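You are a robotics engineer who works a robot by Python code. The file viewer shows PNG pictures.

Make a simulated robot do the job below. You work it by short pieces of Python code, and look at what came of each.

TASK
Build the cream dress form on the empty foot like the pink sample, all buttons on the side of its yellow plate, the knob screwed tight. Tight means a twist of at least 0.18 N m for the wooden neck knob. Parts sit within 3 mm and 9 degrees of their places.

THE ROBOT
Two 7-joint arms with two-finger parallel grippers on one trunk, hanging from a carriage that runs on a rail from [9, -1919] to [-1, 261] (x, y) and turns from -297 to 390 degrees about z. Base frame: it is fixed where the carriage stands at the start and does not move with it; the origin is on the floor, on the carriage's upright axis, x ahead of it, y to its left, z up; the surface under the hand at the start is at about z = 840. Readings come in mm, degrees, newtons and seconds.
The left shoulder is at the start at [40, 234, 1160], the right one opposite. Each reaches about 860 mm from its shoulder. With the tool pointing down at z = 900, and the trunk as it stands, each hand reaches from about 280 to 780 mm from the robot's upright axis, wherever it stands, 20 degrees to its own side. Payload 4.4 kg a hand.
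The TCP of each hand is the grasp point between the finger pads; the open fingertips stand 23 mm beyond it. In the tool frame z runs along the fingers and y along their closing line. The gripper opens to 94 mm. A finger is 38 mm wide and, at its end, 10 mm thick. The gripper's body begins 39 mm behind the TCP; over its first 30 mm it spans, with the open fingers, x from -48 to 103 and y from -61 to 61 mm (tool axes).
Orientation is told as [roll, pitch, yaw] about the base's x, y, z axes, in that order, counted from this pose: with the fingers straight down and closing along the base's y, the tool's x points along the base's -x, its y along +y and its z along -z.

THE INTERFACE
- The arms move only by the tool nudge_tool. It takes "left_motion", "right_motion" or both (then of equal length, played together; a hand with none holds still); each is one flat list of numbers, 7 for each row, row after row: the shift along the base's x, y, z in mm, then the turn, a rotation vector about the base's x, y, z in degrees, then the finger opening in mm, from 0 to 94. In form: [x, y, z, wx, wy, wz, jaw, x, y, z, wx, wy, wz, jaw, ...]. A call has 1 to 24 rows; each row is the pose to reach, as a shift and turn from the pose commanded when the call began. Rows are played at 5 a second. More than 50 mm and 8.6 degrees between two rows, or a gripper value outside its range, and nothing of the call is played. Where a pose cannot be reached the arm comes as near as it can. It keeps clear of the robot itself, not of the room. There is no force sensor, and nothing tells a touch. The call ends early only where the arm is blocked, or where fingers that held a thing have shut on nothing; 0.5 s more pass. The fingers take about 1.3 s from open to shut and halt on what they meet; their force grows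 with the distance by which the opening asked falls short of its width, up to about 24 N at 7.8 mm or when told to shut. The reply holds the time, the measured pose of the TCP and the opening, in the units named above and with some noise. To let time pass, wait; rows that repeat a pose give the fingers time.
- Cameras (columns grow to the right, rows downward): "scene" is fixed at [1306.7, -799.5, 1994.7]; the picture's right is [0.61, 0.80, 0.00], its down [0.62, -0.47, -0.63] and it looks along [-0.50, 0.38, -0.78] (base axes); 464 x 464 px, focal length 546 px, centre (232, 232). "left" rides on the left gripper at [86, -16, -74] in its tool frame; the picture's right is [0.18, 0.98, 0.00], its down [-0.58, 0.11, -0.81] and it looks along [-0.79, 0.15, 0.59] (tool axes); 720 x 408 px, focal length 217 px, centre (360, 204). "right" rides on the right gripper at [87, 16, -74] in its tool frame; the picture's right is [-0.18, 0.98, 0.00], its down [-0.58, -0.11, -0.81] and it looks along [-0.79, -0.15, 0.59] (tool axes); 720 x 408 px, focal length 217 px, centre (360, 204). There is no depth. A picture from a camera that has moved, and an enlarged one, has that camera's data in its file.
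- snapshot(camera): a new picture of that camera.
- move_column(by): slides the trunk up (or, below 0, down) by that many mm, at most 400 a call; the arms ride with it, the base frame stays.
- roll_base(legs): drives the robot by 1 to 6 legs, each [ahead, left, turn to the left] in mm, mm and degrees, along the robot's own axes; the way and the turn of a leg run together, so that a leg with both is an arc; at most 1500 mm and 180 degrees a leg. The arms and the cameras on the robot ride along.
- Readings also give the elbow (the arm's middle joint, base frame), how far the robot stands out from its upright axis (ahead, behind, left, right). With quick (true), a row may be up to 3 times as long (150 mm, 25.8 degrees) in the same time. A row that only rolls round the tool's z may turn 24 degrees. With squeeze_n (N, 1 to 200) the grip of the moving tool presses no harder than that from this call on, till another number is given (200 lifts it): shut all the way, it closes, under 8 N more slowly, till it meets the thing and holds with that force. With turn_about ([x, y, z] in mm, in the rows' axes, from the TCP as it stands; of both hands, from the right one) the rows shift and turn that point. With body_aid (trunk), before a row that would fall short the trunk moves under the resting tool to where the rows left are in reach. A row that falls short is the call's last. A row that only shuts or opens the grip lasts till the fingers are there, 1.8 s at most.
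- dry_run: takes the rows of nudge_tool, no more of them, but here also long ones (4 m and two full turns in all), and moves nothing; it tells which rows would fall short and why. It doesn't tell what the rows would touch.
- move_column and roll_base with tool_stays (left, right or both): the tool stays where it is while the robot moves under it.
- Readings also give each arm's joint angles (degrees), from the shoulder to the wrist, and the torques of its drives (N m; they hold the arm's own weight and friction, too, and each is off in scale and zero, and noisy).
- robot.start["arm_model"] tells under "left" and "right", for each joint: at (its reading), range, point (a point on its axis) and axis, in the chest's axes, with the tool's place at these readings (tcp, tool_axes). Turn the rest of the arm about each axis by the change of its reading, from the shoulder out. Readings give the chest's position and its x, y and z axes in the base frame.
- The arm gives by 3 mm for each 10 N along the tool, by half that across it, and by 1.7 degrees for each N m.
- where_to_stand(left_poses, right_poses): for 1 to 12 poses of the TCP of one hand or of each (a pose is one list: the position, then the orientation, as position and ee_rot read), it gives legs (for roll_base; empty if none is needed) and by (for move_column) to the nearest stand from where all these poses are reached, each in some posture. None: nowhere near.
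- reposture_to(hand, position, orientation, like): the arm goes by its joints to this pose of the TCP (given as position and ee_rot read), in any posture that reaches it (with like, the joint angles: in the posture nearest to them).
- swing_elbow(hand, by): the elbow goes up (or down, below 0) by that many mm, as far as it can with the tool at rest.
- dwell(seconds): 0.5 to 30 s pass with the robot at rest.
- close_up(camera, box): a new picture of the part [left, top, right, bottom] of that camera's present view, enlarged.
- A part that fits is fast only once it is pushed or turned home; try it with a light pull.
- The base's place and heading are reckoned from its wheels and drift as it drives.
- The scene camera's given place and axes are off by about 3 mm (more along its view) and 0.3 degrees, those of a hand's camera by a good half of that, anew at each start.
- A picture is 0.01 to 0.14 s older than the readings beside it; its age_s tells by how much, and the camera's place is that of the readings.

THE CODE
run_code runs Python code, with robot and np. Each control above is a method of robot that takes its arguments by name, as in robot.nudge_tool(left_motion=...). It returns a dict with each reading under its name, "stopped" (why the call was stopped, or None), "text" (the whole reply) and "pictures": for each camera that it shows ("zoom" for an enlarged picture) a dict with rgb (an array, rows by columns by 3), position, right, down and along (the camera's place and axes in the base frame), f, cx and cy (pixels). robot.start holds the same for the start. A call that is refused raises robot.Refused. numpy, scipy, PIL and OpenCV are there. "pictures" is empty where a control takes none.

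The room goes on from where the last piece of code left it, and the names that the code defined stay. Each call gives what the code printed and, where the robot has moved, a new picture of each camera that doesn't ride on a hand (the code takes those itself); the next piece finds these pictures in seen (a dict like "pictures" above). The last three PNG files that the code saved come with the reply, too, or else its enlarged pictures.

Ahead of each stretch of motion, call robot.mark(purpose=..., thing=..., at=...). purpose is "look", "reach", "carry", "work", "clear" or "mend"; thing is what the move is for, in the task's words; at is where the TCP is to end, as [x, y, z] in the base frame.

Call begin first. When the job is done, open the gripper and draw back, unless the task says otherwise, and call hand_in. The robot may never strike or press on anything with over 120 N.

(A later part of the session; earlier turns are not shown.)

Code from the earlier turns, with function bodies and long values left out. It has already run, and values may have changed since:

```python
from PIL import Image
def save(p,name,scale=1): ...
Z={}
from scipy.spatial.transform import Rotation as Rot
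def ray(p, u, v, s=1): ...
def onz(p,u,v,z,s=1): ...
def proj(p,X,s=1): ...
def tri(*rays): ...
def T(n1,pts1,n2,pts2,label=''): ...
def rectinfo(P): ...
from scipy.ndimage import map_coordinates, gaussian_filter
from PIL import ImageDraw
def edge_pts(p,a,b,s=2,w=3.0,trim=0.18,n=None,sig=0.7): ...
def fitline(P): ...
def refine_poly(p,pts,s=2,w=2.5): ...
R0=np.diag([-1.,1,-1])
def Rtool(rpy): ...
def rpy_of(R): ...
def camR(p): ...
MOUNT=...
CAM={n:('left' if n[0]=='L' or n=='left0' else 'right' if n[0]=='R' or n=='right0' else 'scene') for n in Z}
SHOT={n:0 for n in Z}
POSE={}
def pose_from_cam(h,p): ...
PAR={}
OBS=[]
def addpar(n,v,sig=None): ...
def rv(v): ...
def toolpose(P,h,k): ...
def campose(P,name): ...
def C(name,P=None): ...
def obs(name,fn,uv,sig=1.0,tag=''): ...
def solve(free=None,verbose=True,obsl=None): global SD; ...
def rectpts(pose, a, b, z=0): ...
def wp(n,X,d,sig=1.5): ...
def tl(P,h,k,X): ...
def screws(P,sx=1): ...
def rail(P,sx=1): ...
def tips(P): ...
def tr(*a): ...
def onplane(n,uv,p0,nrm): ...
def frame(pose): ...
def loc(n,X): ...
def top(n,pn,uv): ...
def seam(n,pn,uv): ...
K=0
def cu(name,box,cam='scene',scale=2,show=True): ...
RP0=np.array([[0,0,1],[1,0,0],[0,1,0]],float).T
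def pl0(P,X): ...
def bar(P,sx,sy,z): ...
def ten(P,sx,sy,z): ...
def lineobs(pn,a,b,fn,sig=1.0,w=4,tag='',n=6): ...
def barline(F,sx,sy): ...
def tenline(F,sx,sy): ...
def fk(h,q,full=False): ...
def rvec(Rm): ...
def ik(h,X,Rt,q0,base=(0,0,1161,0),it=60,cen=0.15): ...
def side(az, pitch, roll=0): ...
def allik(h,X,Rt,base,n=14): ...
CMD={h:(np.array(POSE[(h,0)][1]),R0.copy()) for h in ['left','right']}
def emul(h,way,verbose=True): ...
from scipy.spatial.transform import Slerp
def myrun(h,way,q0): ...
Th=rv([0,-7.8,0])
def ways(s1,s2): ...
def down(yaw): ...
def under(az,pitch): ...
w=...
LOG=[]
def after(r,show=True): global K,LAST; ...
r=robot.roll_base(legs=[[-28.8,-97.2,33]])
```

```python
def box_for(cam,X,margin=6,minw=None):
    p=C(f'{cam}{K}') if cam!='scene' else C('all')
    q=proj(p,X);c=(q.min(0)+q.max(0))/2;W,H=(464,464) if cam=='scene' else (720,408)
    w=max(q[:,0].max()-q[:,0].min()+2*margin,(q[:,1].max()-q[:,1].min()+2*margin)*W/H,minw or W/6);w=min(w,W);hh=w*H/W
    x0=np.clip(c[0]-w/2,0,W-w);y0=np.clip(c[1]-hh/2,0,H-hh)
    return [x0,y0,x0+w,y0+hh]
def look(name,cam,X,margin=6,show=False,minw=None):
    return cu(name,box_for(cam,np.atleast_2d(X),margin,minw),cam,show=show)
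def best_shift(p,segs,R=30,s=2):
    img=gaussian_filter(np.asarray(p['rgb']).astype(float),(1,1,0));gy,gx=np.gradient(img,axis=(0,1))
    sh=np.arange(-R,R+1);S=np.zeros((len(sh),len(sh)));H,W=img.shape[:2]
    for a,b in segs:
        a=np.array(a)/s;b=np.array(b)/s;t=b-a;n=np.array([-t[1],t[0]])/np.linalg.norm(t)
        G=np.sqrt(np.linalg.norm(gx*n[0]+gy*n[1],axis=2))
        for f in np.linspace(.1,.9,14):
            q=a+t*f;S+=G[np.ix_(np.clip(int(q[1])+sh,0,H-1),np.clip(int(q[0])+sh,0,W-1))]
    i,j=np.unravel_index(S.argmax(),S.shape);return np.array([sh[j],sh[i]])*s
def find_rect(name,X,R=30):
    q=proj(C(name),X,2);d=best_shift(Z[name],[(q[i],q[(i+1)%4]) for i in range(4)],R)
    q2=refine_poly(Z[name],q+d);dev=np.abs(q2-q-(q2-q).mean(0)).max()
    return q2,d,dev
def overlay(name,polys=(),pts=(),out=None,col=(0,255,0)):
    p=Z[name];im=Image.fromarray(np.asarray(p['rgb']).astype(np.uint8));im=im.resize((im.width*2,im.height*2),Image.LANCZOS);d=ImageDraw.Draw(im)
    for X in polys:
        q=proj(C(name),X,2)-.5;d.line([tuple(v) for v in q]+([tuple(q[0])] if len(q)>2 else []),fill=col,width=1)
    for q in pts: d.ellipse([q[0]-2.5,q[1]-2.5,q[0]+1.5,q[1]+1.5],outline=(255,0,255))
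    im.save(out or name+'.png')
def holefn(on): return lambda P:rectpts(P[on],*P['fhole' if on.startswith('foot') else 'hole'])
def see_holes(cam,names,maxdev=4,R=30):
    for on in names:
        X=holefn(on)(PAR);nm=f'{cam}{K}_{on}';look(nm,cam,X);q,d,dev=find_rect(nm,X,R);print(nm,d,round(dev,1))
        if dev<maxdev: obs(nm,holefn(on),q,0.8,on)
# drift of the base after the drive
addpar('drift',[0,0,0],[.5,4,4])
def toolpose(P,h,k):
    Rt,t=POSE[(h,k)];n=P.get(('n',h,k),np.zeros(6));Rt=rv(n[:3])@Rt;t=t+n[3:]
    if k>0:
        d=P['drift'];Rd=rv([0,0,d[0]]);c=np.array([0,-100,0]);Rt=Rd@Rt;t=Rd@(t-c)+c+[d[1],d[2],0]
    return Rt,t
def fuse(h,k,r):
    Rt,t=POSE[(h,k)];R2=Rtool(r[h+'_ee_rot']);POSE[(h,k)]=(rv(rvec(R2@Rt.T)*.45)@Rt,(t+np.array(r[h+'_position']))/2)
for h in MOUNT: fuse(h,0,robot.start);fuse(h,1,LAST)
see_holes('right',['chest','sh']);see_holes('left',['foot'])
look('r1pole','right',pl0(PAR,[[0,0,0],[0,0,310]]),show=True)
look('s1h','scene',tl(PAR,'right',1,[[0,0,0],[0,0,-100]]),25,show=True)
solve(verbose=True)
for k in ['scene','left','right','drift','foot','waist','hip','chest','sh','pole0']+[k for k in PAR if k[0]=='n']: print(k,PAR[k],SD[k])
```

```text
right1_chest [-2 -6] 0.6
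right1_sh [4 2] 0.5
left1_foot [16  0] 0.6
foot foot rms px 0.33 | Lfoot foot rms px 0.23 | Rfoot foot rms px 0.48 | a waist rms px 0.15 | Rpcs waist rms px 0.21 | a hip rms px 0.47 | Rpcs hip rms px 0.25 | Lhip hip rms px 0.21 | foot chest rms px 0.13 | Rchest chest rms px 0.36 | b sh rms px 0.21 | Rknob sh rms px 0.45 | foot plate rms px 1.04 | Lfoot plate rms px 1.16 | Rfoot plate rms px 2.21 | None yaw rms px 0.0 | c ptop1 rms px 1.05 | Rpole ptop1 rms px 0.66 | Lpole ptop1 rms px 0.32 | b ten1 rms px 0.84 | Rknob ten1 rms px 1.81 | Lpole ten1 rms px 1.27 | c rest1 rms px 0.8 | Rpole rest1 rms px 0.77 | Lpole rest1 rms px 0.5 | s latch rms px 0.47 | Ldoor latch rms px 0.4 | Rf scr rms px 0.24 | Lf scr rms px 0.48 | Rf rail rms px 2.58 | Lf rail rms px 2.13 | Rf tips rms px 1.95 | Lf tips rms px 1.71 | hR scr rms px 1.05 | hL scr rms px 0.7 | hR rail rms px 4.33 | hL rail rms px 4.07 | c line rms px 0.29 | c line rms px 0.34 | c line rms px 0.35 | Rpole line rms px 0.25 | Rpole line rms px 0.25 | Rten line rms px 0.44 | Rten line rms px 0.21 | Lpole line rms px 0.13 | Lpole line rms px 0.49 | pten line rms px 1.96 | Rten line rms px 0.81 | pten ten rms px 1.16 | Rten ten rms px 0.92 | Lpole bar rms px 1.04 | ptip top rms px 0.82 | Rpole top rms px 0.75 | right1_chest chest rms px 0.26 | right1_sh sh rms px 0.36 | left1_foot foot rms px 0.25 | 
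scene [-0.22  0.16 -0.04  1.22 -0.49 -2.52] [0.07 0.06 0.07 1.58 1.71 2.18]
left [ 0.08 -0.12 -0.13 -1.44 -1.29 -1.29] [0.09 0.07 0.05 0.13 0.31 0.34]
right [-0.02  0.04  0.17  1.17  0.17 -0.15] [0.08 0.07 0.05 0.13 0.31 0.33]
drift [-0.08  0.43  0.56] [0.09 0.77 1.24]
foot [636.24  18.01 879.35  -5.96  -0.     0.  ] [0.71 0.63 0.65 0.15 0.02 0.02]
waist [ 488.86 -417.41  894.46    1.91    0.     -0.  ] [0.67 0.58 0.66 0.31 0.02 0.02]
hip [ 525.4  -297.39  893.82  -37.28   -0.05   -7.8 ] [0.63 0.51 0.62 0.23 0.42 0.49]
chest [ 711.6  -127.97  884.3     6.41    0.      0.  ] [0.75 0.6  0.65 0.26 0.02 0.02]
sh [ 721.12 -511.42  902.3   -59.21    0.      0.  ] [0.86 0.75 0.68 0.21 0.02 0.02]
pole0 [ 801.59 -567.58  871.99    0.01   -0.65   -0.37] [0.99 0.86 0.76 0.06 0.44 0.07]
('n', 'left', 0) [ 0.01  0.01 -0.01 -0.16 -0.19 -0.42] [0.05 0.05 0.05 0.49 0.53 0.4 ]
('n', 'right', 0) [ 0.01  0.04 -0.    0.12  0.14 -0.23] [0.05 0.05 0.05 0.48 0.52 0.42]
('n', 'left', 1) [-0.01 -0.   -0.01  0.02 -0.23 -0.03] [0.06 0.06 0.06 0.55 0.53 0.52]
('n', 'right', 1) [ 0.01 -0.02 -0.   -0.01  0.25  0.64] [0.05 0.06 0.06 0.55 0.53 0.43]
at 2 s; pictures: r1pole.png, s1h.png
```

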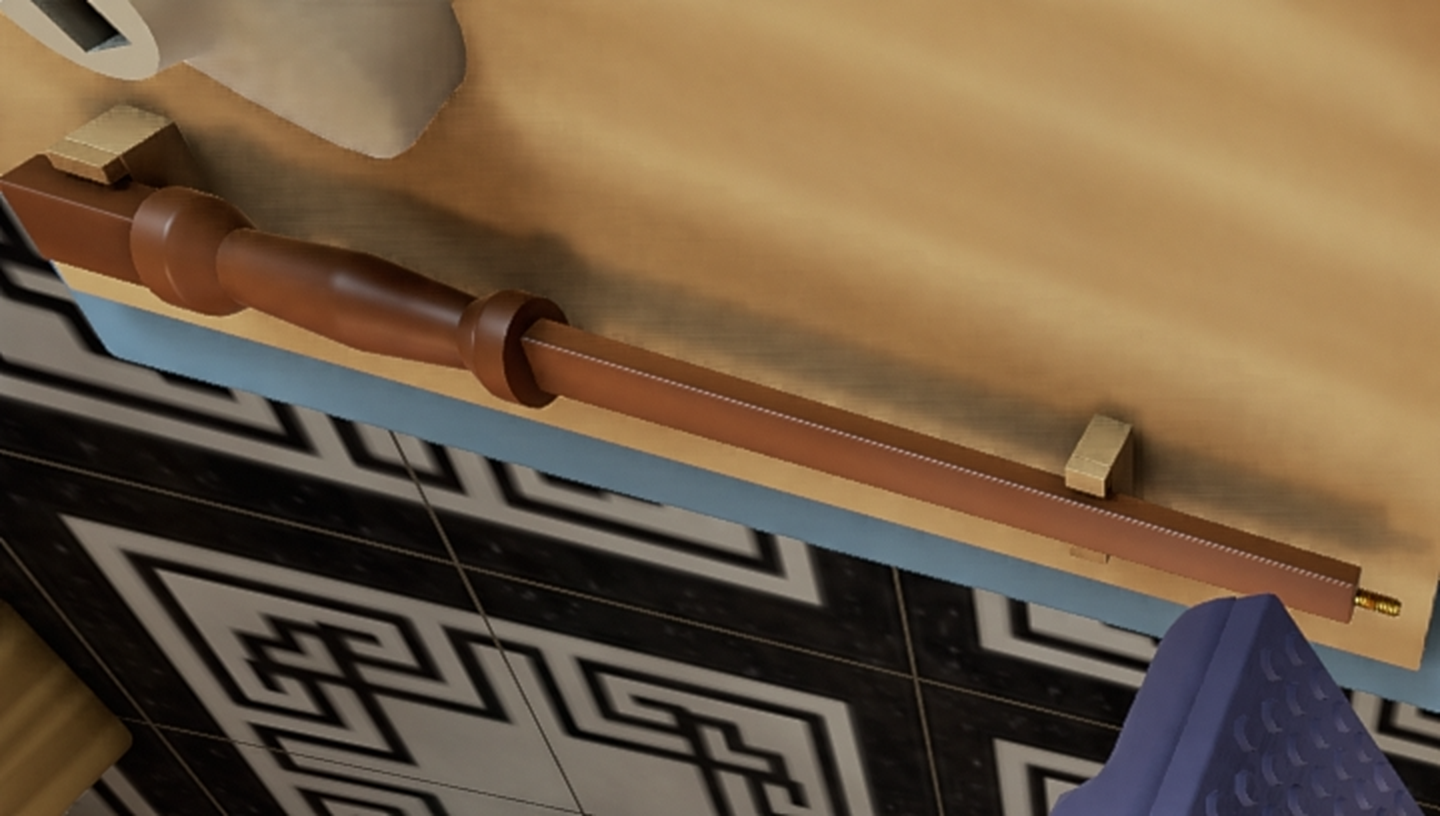

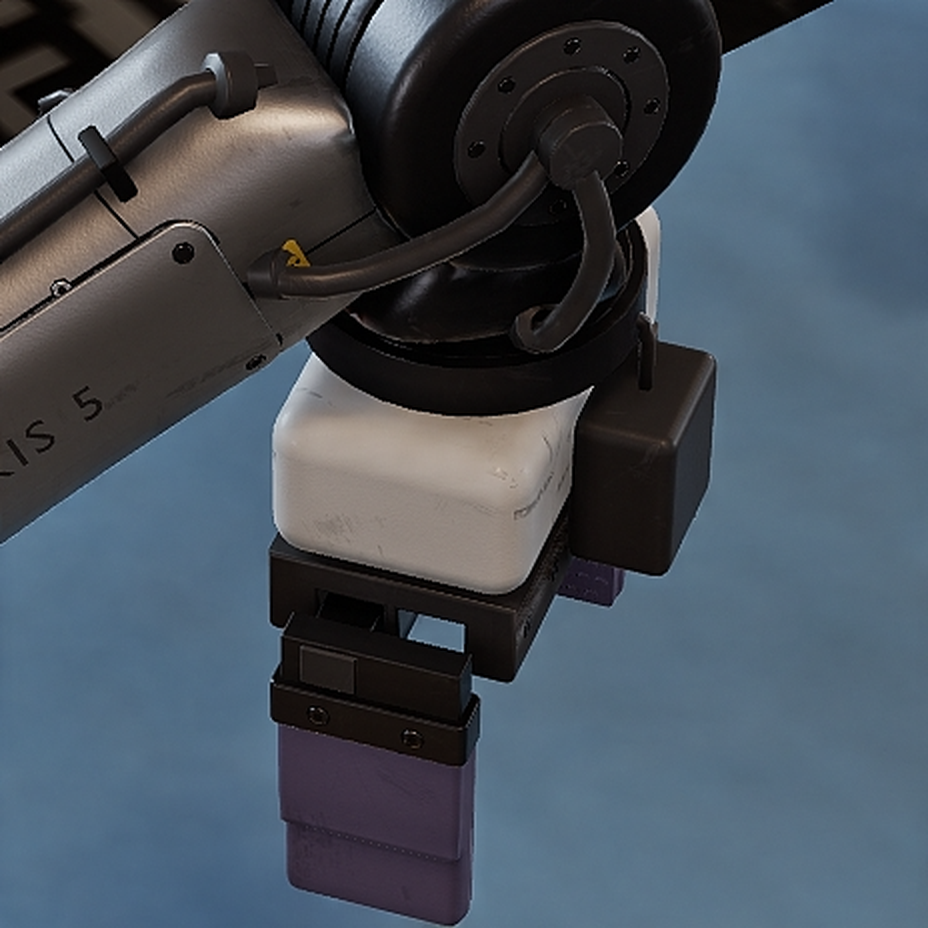

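```python
from scipy.interpolate import PchipInterpolator
CMD={}
for h in MOUNT:
    Rt,t=toolpose(PAR,h,K);CMD[h]=[t.copy(),Rt.copy(),94.0]
def dense(h,way,vm,wm):
    W=[tuple(CMD[h])]
    for w in way:
        W.append((np.array(w[0],float),w[1] if w[1] is not None else W[-1][1],w[2] if len(w)>2 else W[-1][2]))
    d=[max(np.linalg.norm(b[0]-a[0])/vm,np.linalg.norm(rvec(b[1]@a[1].T))/wm,1e-3) for a,b in zip(W,W[1:])]
    s=np.r_[0,np.cumsum(d)];u=np.linspace(0,s[-1],400)
    Q=Rot.from_matrix(np.array([w[1] for w in W])).as_quat()
    for i in range(1,len(Q)):
        if Q[i]@Q[i-1]<0:Q[i]*=-1
    fx=PchipInterpolator(s,np.array([w[0] for w in W]));sl=Slerp(s,Rot.from_quat(Q))
    X=fx(u);Rr=sl(u)
    m=np.r_[0,np.cumsum(np.maximum(np.maximum(np.linalg.norm(np.diff(X,axis=0),axis=1)/vm,np.degrees((Rr[1:]*Rr[:-1].inv()).magnitude())/wm),1e-9))]
    def at(f):
        uu=np.clip(np.interp(f*m[-1],m,u),0,s[-1]);return fx(uu),sl(uu).as_matrix(),float(np.interp(uu,s,[w[2] for w in W]))
    return at,m[-1]
def plan(vm=46,wm=8.1,n=None,**ways):
    D={h:dense(h,w,vm,wm) for h,w in ways.items()};L=max(d[1] for d in D.values())
    N=n or 1
    while True:
        v=np.ones(N)
        if N>=3: v[0]=.5;v[-1]=.35
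        if N>=6: v[-2]=.7
        if v.sum()>=L: break
        N+=1
    f=np.cumsum(v)/v.sum()
    return {h:[D[h][0](x) for x in f] for h in D}
def rows_of(P,base):
    Rd=rv([0,0,-PAR['drift'][0]]);out=[]
    for X,Rt,j in P: out+=list(Rd@(X-base[0]))+list(Rd@rvec(Rt@base[1].T))+[min(94,max(0,j))]
    return [float(v) for v in out]
def check(PL):
    a={}
    for h,P in PL.items():
        idx=np.unique(np.linspace(0,len(P)-1,min(len(P),24)).round().astype(int));a[h+'_motion']=rows_of([P[i] for i in idx],CMD[h])
    return robot.dry_run(**a)['text']
def play(PL,dry=True,show=True,**kw):
    N=len(next(iter(PL.values())))
    if dry:
        t=check(PL)
        if 'every row is in reach' not in t: print('DRY:',t);raise RuntimeError('dry run')
    nch=int(np.ceil(N/22));cuts=np.linspace(0,N,nch+1).round().astype(int)
    for a,b in zip(cuts,cuts[1:]):
        r=robot.nudge_tool(**{h+'_motion':rows_of(P[a:b],CMD[h]) for h,P in PL.items()},**kw)
        for h,P in PL.items(): CMD[h]=list(P[b-1])
        if r['stopped']: break
    after(r,False);brief(r,list(PL) if show else [])
    if r['stopped'] or 'short' in r['text']: print(r['text']);raise RuntimeError('stopped')
    return r
def brief(r,hs):
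    for h in hs:
        fuse(h,K,r);Rt,t=toolpose(PAR,h,K)
        print('K',K,'t',r['time'],h,'at',t,'err',t-CMD[h][0],'rot err',rvec(Rt@CMD[h][1].T),'jaw',r[h+'_grip_width'],'\n   q',r[h+'_joint angles'],'tau',r[h+'_joint torques'],'elbow',r[h+'_elbow'],'chest z',r['chest position'][2])
def go(vm=46,wm=8.1,n=None,kw={},**ways): return play(plan(vm,wm,n,**ways),**kw)
Rp=rv(PAR['pole0'][3:]*[1,0,1]);Gp=pl0(PAR,[0,0,126])+[0,0,6.5];RGp=Rp@side(-90,70);print(Gp)
robot.mark(purpose='reach',thing='pole',at=[float(v) for v in Gp])
go(right=[(Gp+[-10,8,110],RGp,55),(Gp+[0,0,45],RGp,46)],left=[([595,140,995],under(-66,68))])
save(Z[f'right{K}'],'r.png',2);save(Z[f'left{K}'],'l.png',2)
```

```text
[ 802.41 -441.58  878.52]
K 2 t 5.4 right at [ 802.03 -441.02  922.86] err [-0.38  0.56 -0.66] rot err [-0.11 -0.04 -0.06] jaw 47.4 
   q [74.2, 66.7, -79.7, 52.4, 68.7, -89.6, -69.8] tau [16.85, 2.61, 9.86, 0.16, -0.33, -0.05, -0.05] elbow [488.0, -458.5, 1117.4] chest z 1160.4
K 2 t 5.4 left at [594.22 138.86 995.51] err [-0.78 -1.14  0.51] rot err [-0.   -0.12  0.  ] jaw 93.9 
   q [81.6, -5.9, -72.8, 46.6, 88.0, -82.4, -49.2] tau [38.31, -0.57, 5.72, 1.37, 0.19, 0.45, 0.19] elbow [249.4, 260.2, 1113.7] chest z 1160.4
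at 5 s; pictures: scene, r.png, l.png
```

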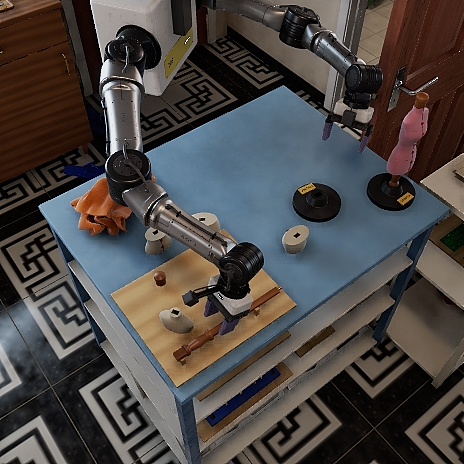

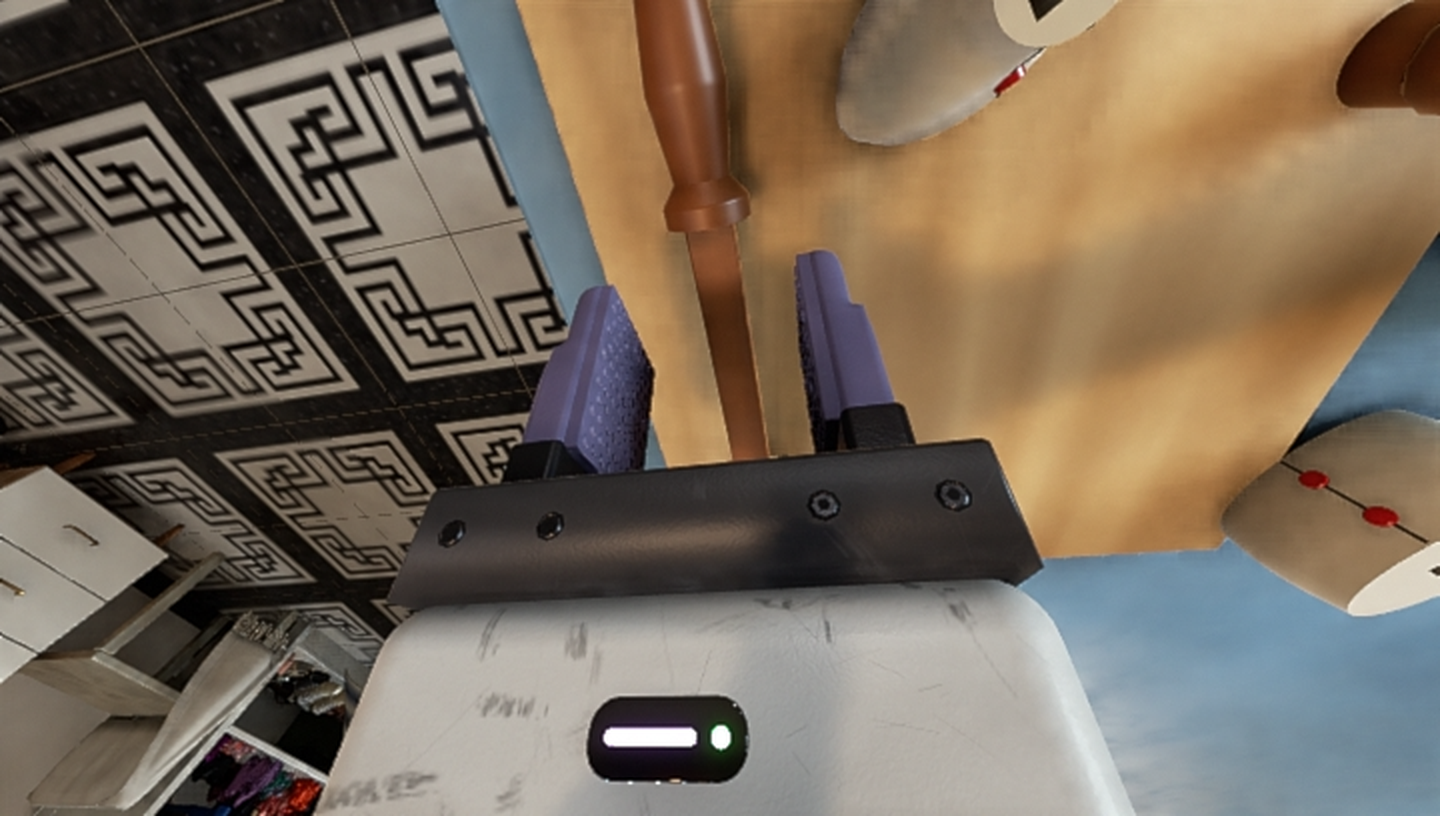

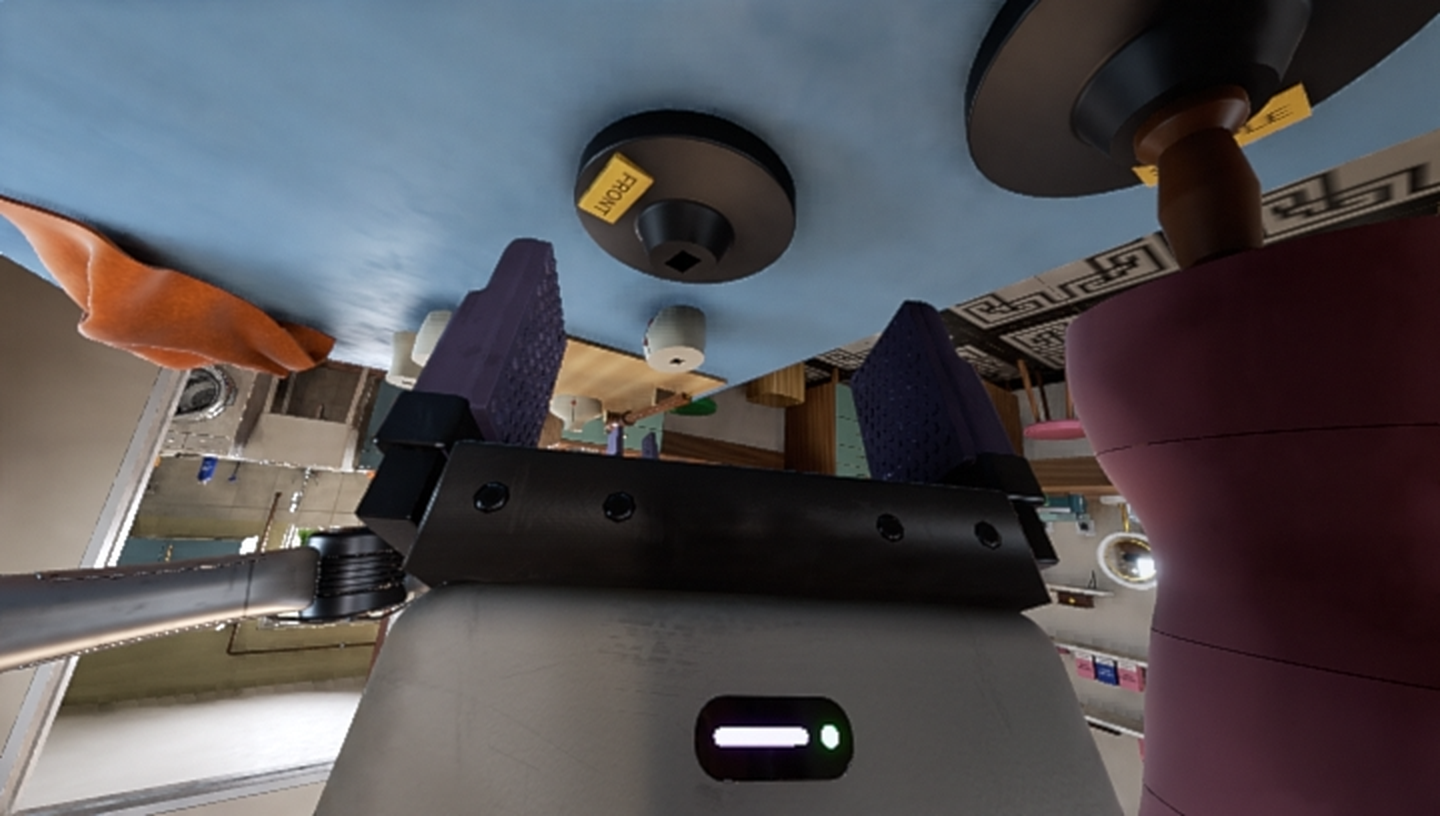

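```python
see_holes('left',['foot','chest'])
look('r2p','right',pl0(PAR,[[0,0,80],[0,0,230]]))
nm='r2p'
def autoline(nm,fn,za,zb,sx,sy,F,w=6,sig=1.0,kind=None):
    kind=kind or bar
    q=proj(C(nm),F(PAR,[kind(PAR,sx,sy,za),kind(PAR,sx,sy,zb)]),2);lineobs(nm,q[0],q[1],fn,sig,w)
    t=q[1]-q[0];n=np.array([-t[1],t[0]])/np.linalg.norm(t);print(nm,sx,sy,'off px',(OBS[-1][2]-q[0])@n)
overlay(nm,[pl0(PAR,[bar(PAR,sx,sy,96),bar(PAR,sx,sy,230)]) for sx in(1,-1) for sy in (1,-1)])
cu('r2hip',[600,195,720,315],'right');cu('l2s',[470,0,720,408],'left')
def myrun(h,way,q0=None,z=None):
    q=np.array(q0 if q0 is not None else LAST[h+'_joint angles'],float);b=(0,-100,z or LAST['chest position'][2],33.15)
    for i,w in enumerate(way):
        q,e,m,p=ik(h,w[0],w[1],q,b,it=16,cen=.05)
        if i%3==2 or i==len(way)-1 or e>1: print('  ',np.round(w[0]),q.round(0),'m',round(m),'e',round(e),'elb',p[3].round(0),'wr',p[5].round(0))
    return q
RI=under(-5.96,20)
PL=plan(right=[(Gp,RGp,0),(Gp+[0,0,60],RGp),([740,-300,1010],rv(rvec(RI@RGp.T)*.5)@RGp),([640,-40,1040],RI),([630,18.6,1015],RI)])
print(len(PL['right']),check(PL));myrun('right',PL['right'])
```

```text
left2_foot [-2  6] 0.9
left2_chest [-2  0] 1.2
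21 every row is in reach
   [ 802. -442.  941.] [ 76.  68. -80.  54.  69. -91. -69.] m 24 e 0 elb [ 485. -463. 1125.] wr [ 802. -388. 1094.]
   [ 788. -409.  980.] [ 76.  76. -75.  71.  74. -84. -45.] m 31 e 0 elb [ 455. -509. 1139.] wr [ 758. -386. 1137.]
   [ 758. -342. 1001.] [ 73.  82. -73.  91.  71. -74. -12.] m 41 e 0 elb [ 431. -536. 1146.] wr [ 693. -341. 1149.]
   [ 726. -267. 1017.] [ 71.  82. -72. 108.  55. -68.  26.] m 36 e 0 elb [ 429. -538. 1143.] wr [ 625. -277. 1144.]
   [ 684. -172. 1032.] [ 69.  73. -71. 120.  32. -81.  63.] m 24 e 0 elb [ 465. -492. 1120.] wr [ 554. -178. 1128.]
   [ 645.  -62. 1040.] [  69.   52.  -74.  120.   10. -104.   87.] m 11 e 0 elb [ 513. -377. 1077.] wr [ 496.  -51. 1102.]
   [ 630.   19. 1015.] [  68.   38.  -76.  111.    3. -109.   91.] m 6 e 0 elb [ 520. -289. 1048.] wr [ 479.   34. 1070.]
at 5 s; pictures: scene, r2p.png, r2hip.png, l2s.png
```

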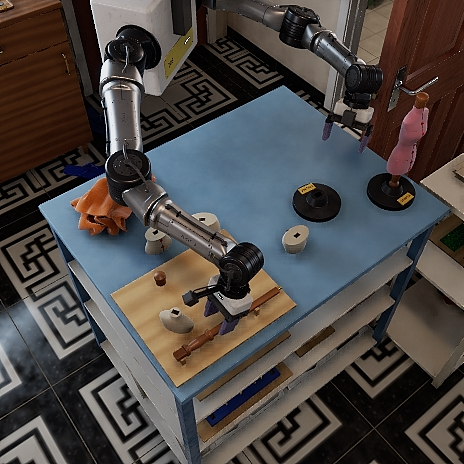

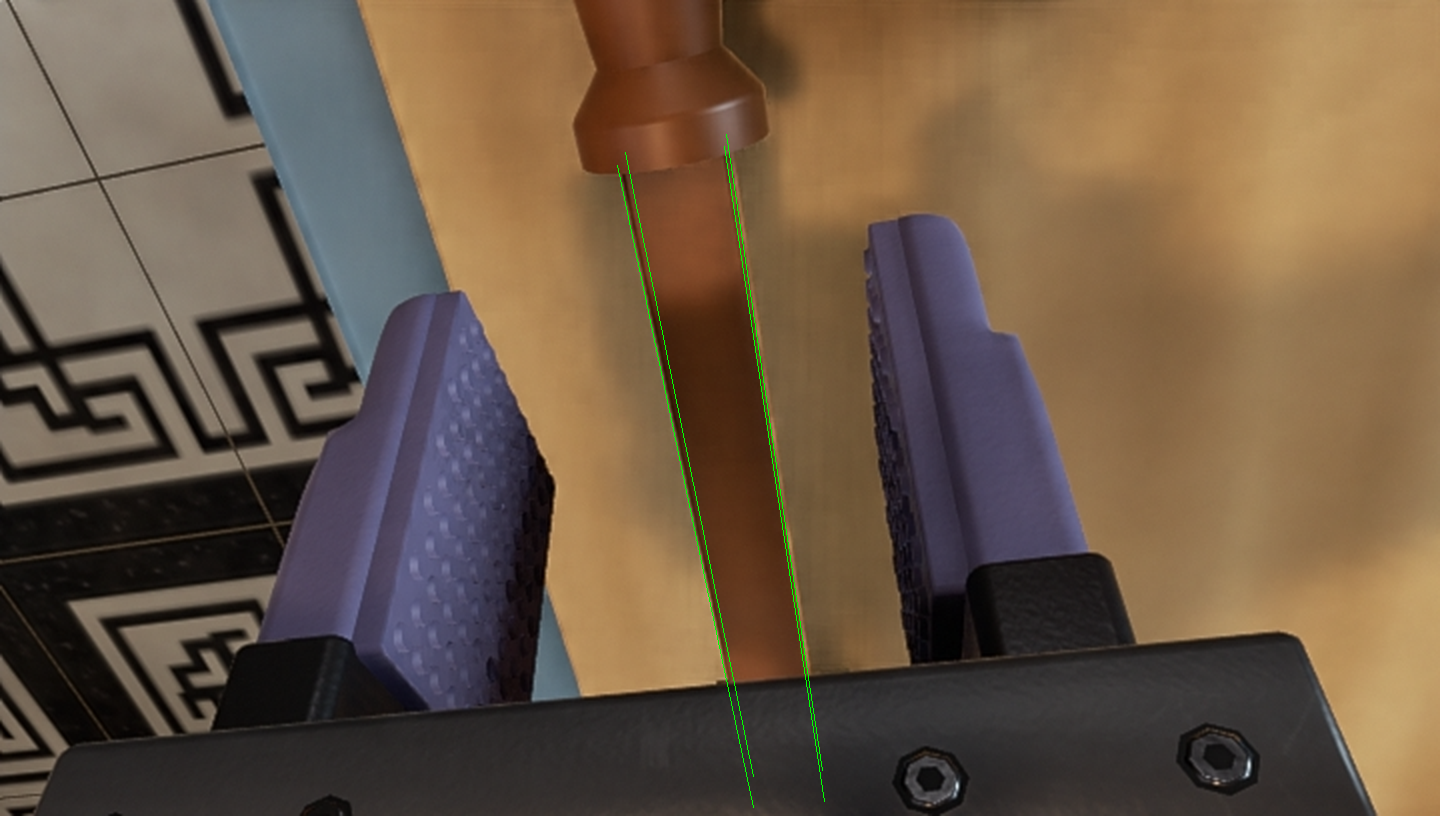

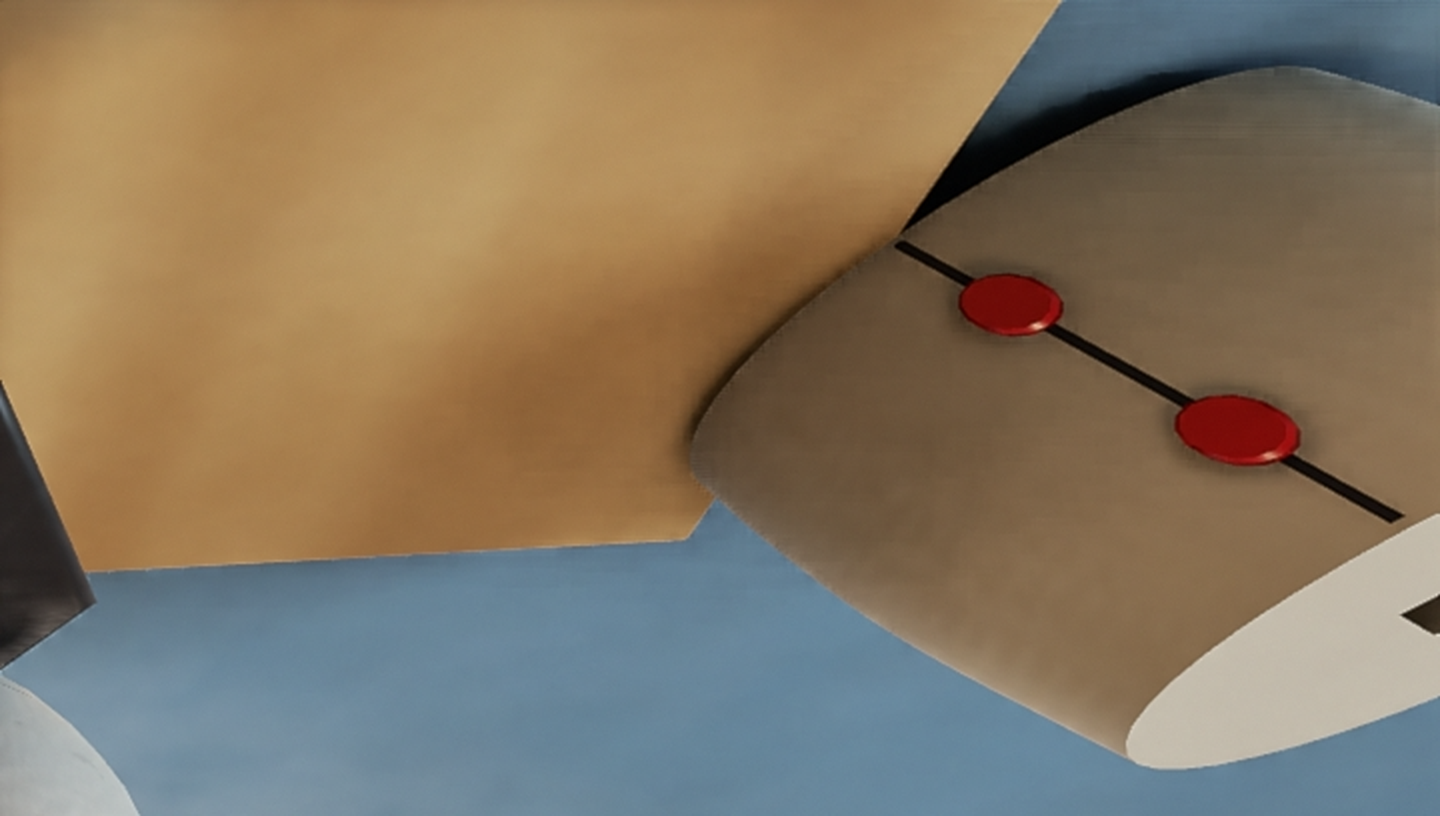

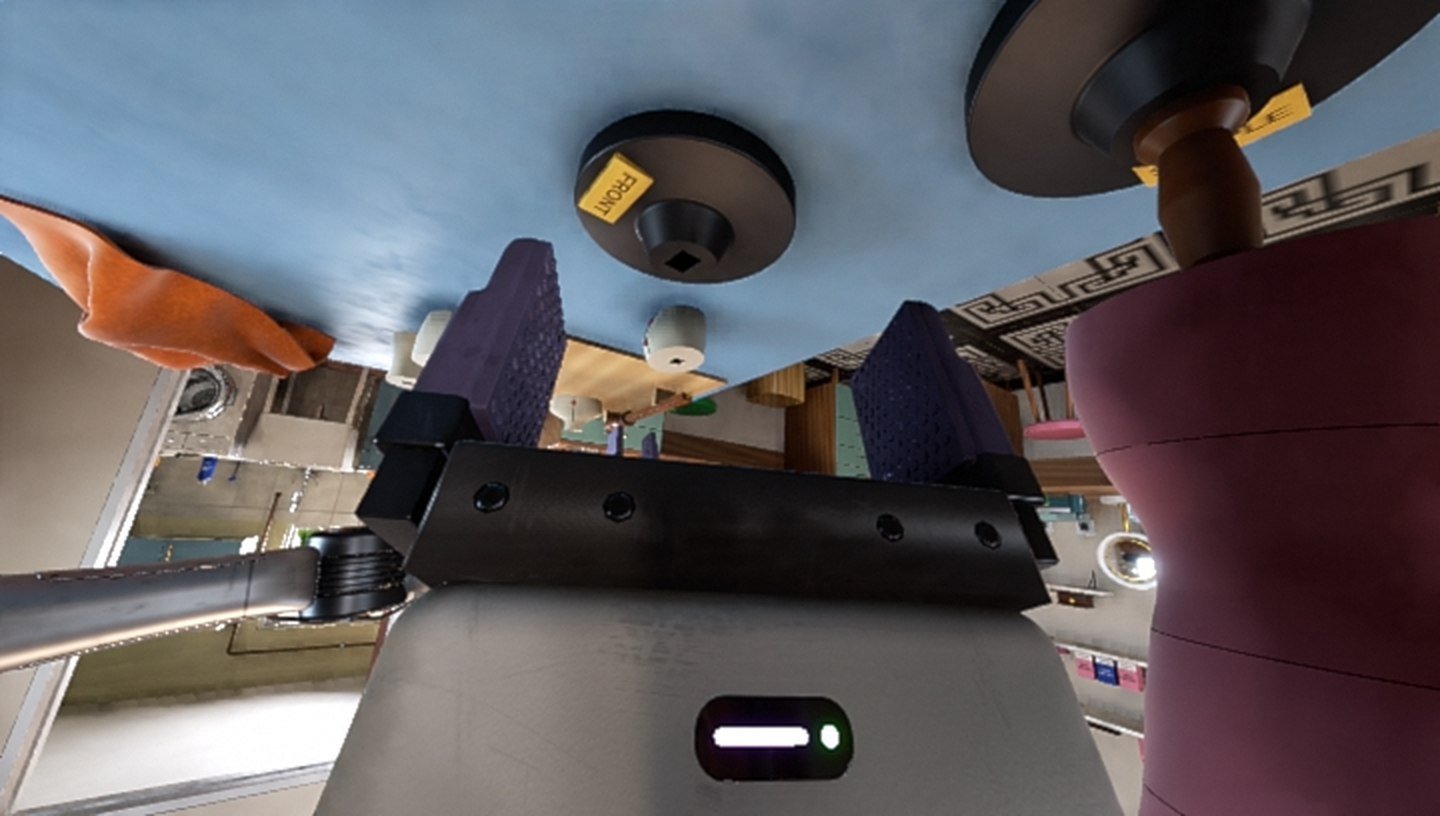

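```python
def hold(PL,h,jaw,n=1):
    for hh,P in PL.items():
        for i in range(n): P.append((P[-1][0],P[-1][1],jaw if hh==h else P[-1][2]))
    return PL
PL=plan(vm=25,right=[(Gp+[0,0,.5],RGp,46)]);hold(PL,'right',46);hold(PL,'right',0)
r=play(PL,squeeze_n=200)
look('r3p','right',pl0(PAR,[[0,0,40],[0,0,180]]))
overlay('r3p',[pl0(PAR,[bar(PAR,sx,sy,96),bar(PAR,sx,sy,230)]) for sx in(1,-1) for sy in (1,-1)])
look('s3p','scene',pl0(PAR,[[0,0,0],[0,0,310]]))
overlay('s3p',[pl0(PAR,[bar(PAR,sx,sy,96),bar(PAR,sx,sy,296.5)]) for sx in(1,-1) for sy in (1,-1)]+[pl0(PAR,[ten(PAR,sx,sy,0) for sx,sy in [(1,1),(1,-1),(-1,-1),(-1,1)]])])
```

```text
K 3 t 7.2 right at [ 802.2  -440.7   879.28] err [-0.21  0.88  0.26] rot err [-0.06  0.11 -0.11] jaw 15.2 
   q [69.4, 64.6, -79.4, 49.2, 69.5, -84.7, -69.6] tau [17.53, 5.13, 9.29, -0.19, -0.4, -0.25, -0.03] elbow [488.4, -449.8, 1100.2] chest z 1160.4
at 7 s; pictures: scene, r3p.png, s3p.png
```

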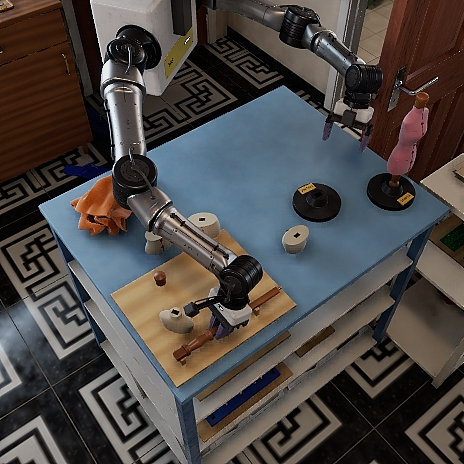

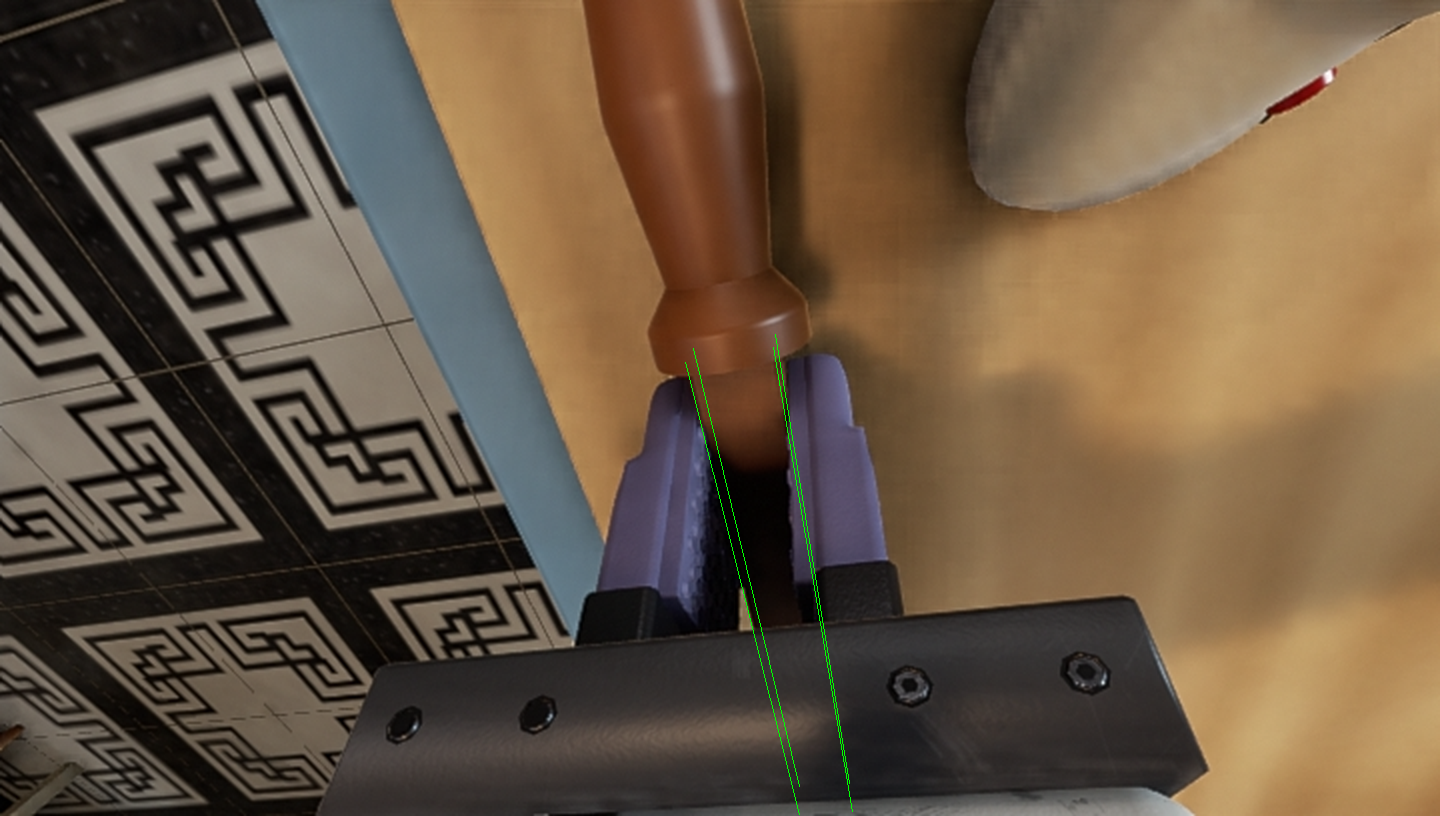

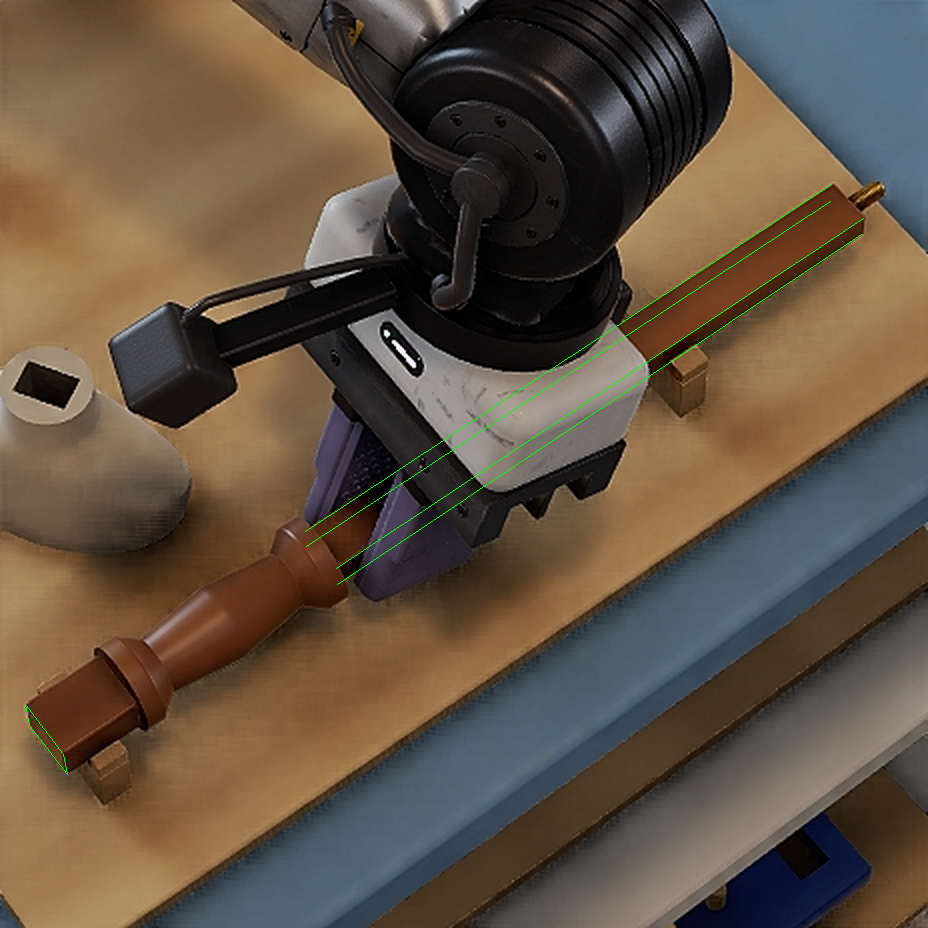

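```python
Rpo=rv(PAR['pole0'][3:]*[1,0,1])@RP0
HOLD=(CMD['right'][1].T@Rpo,CMD['right'][1].T@(PAR['pole0'][:3]-CMD['right'][0]))   # object in tool
def tool_for(Ro,Xo,H=None):
    H=H or HOLD;Rt=Ro@H[0].T;return np.array(Xo)-Rt@H[1],Rt
F=PAR['foot'];Rgoal=rv([0,0,F[3]+180])
Xi,RI=tool_for(Rgoal,F[:3]);print(Xi,rpy_of(RI))
w=rvec(RI@RGp.T)
PL=plan(right=[(Gp+[0,0,45],RGp,0),([755,-330,1030],rv(w*.4)@RGp),(Xi+[8,-60,55],RI),(Xi+[0,0,25],RI),(Xi+[0,0,6],RI)])
print([int((X+R@HOLD[1])[2]) for X,R,j in PL['right']])
robot.mark(purpose='carry',thing='pole',at=[float(v) for v in Xi-[0,0,25]])
r=play(PL)
look('s4t','scene',F[:3]+[0,0,20],show=True);look('l4t','left',F[:3]+[0,0,20],show=True);look('s4top','scene',F[:3]+[0,0,260],show=True)
```

```text
[ 629.27   18.73 1005.35] [ -0.   -70.    -5.96]
[894, 925, 939, 950, 957, 960, 959, 956, 951, 947, 943, 940, 937, 935, 934, 934, 934, 923, 901, 885]
K 4 t 11.7 right at [ 629.43   19.82 1011.  ] err [ 0.15  1.09 -0.35] rot err [0.18 0.06 0.2 ] jaw 15.2 
   q [68.9, 38.5, -78.5, 110.5, 3.9, -108.8, 93.0] tau [22.52, 0.56, 13.15, 2.27, -1.03, 0.04, -0.04] elbow [520.9, -289.9, 1052.2] chest z 1160.0
at 12 s; pictures: scene, s4t.png, l4t.png, s4top.png
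```

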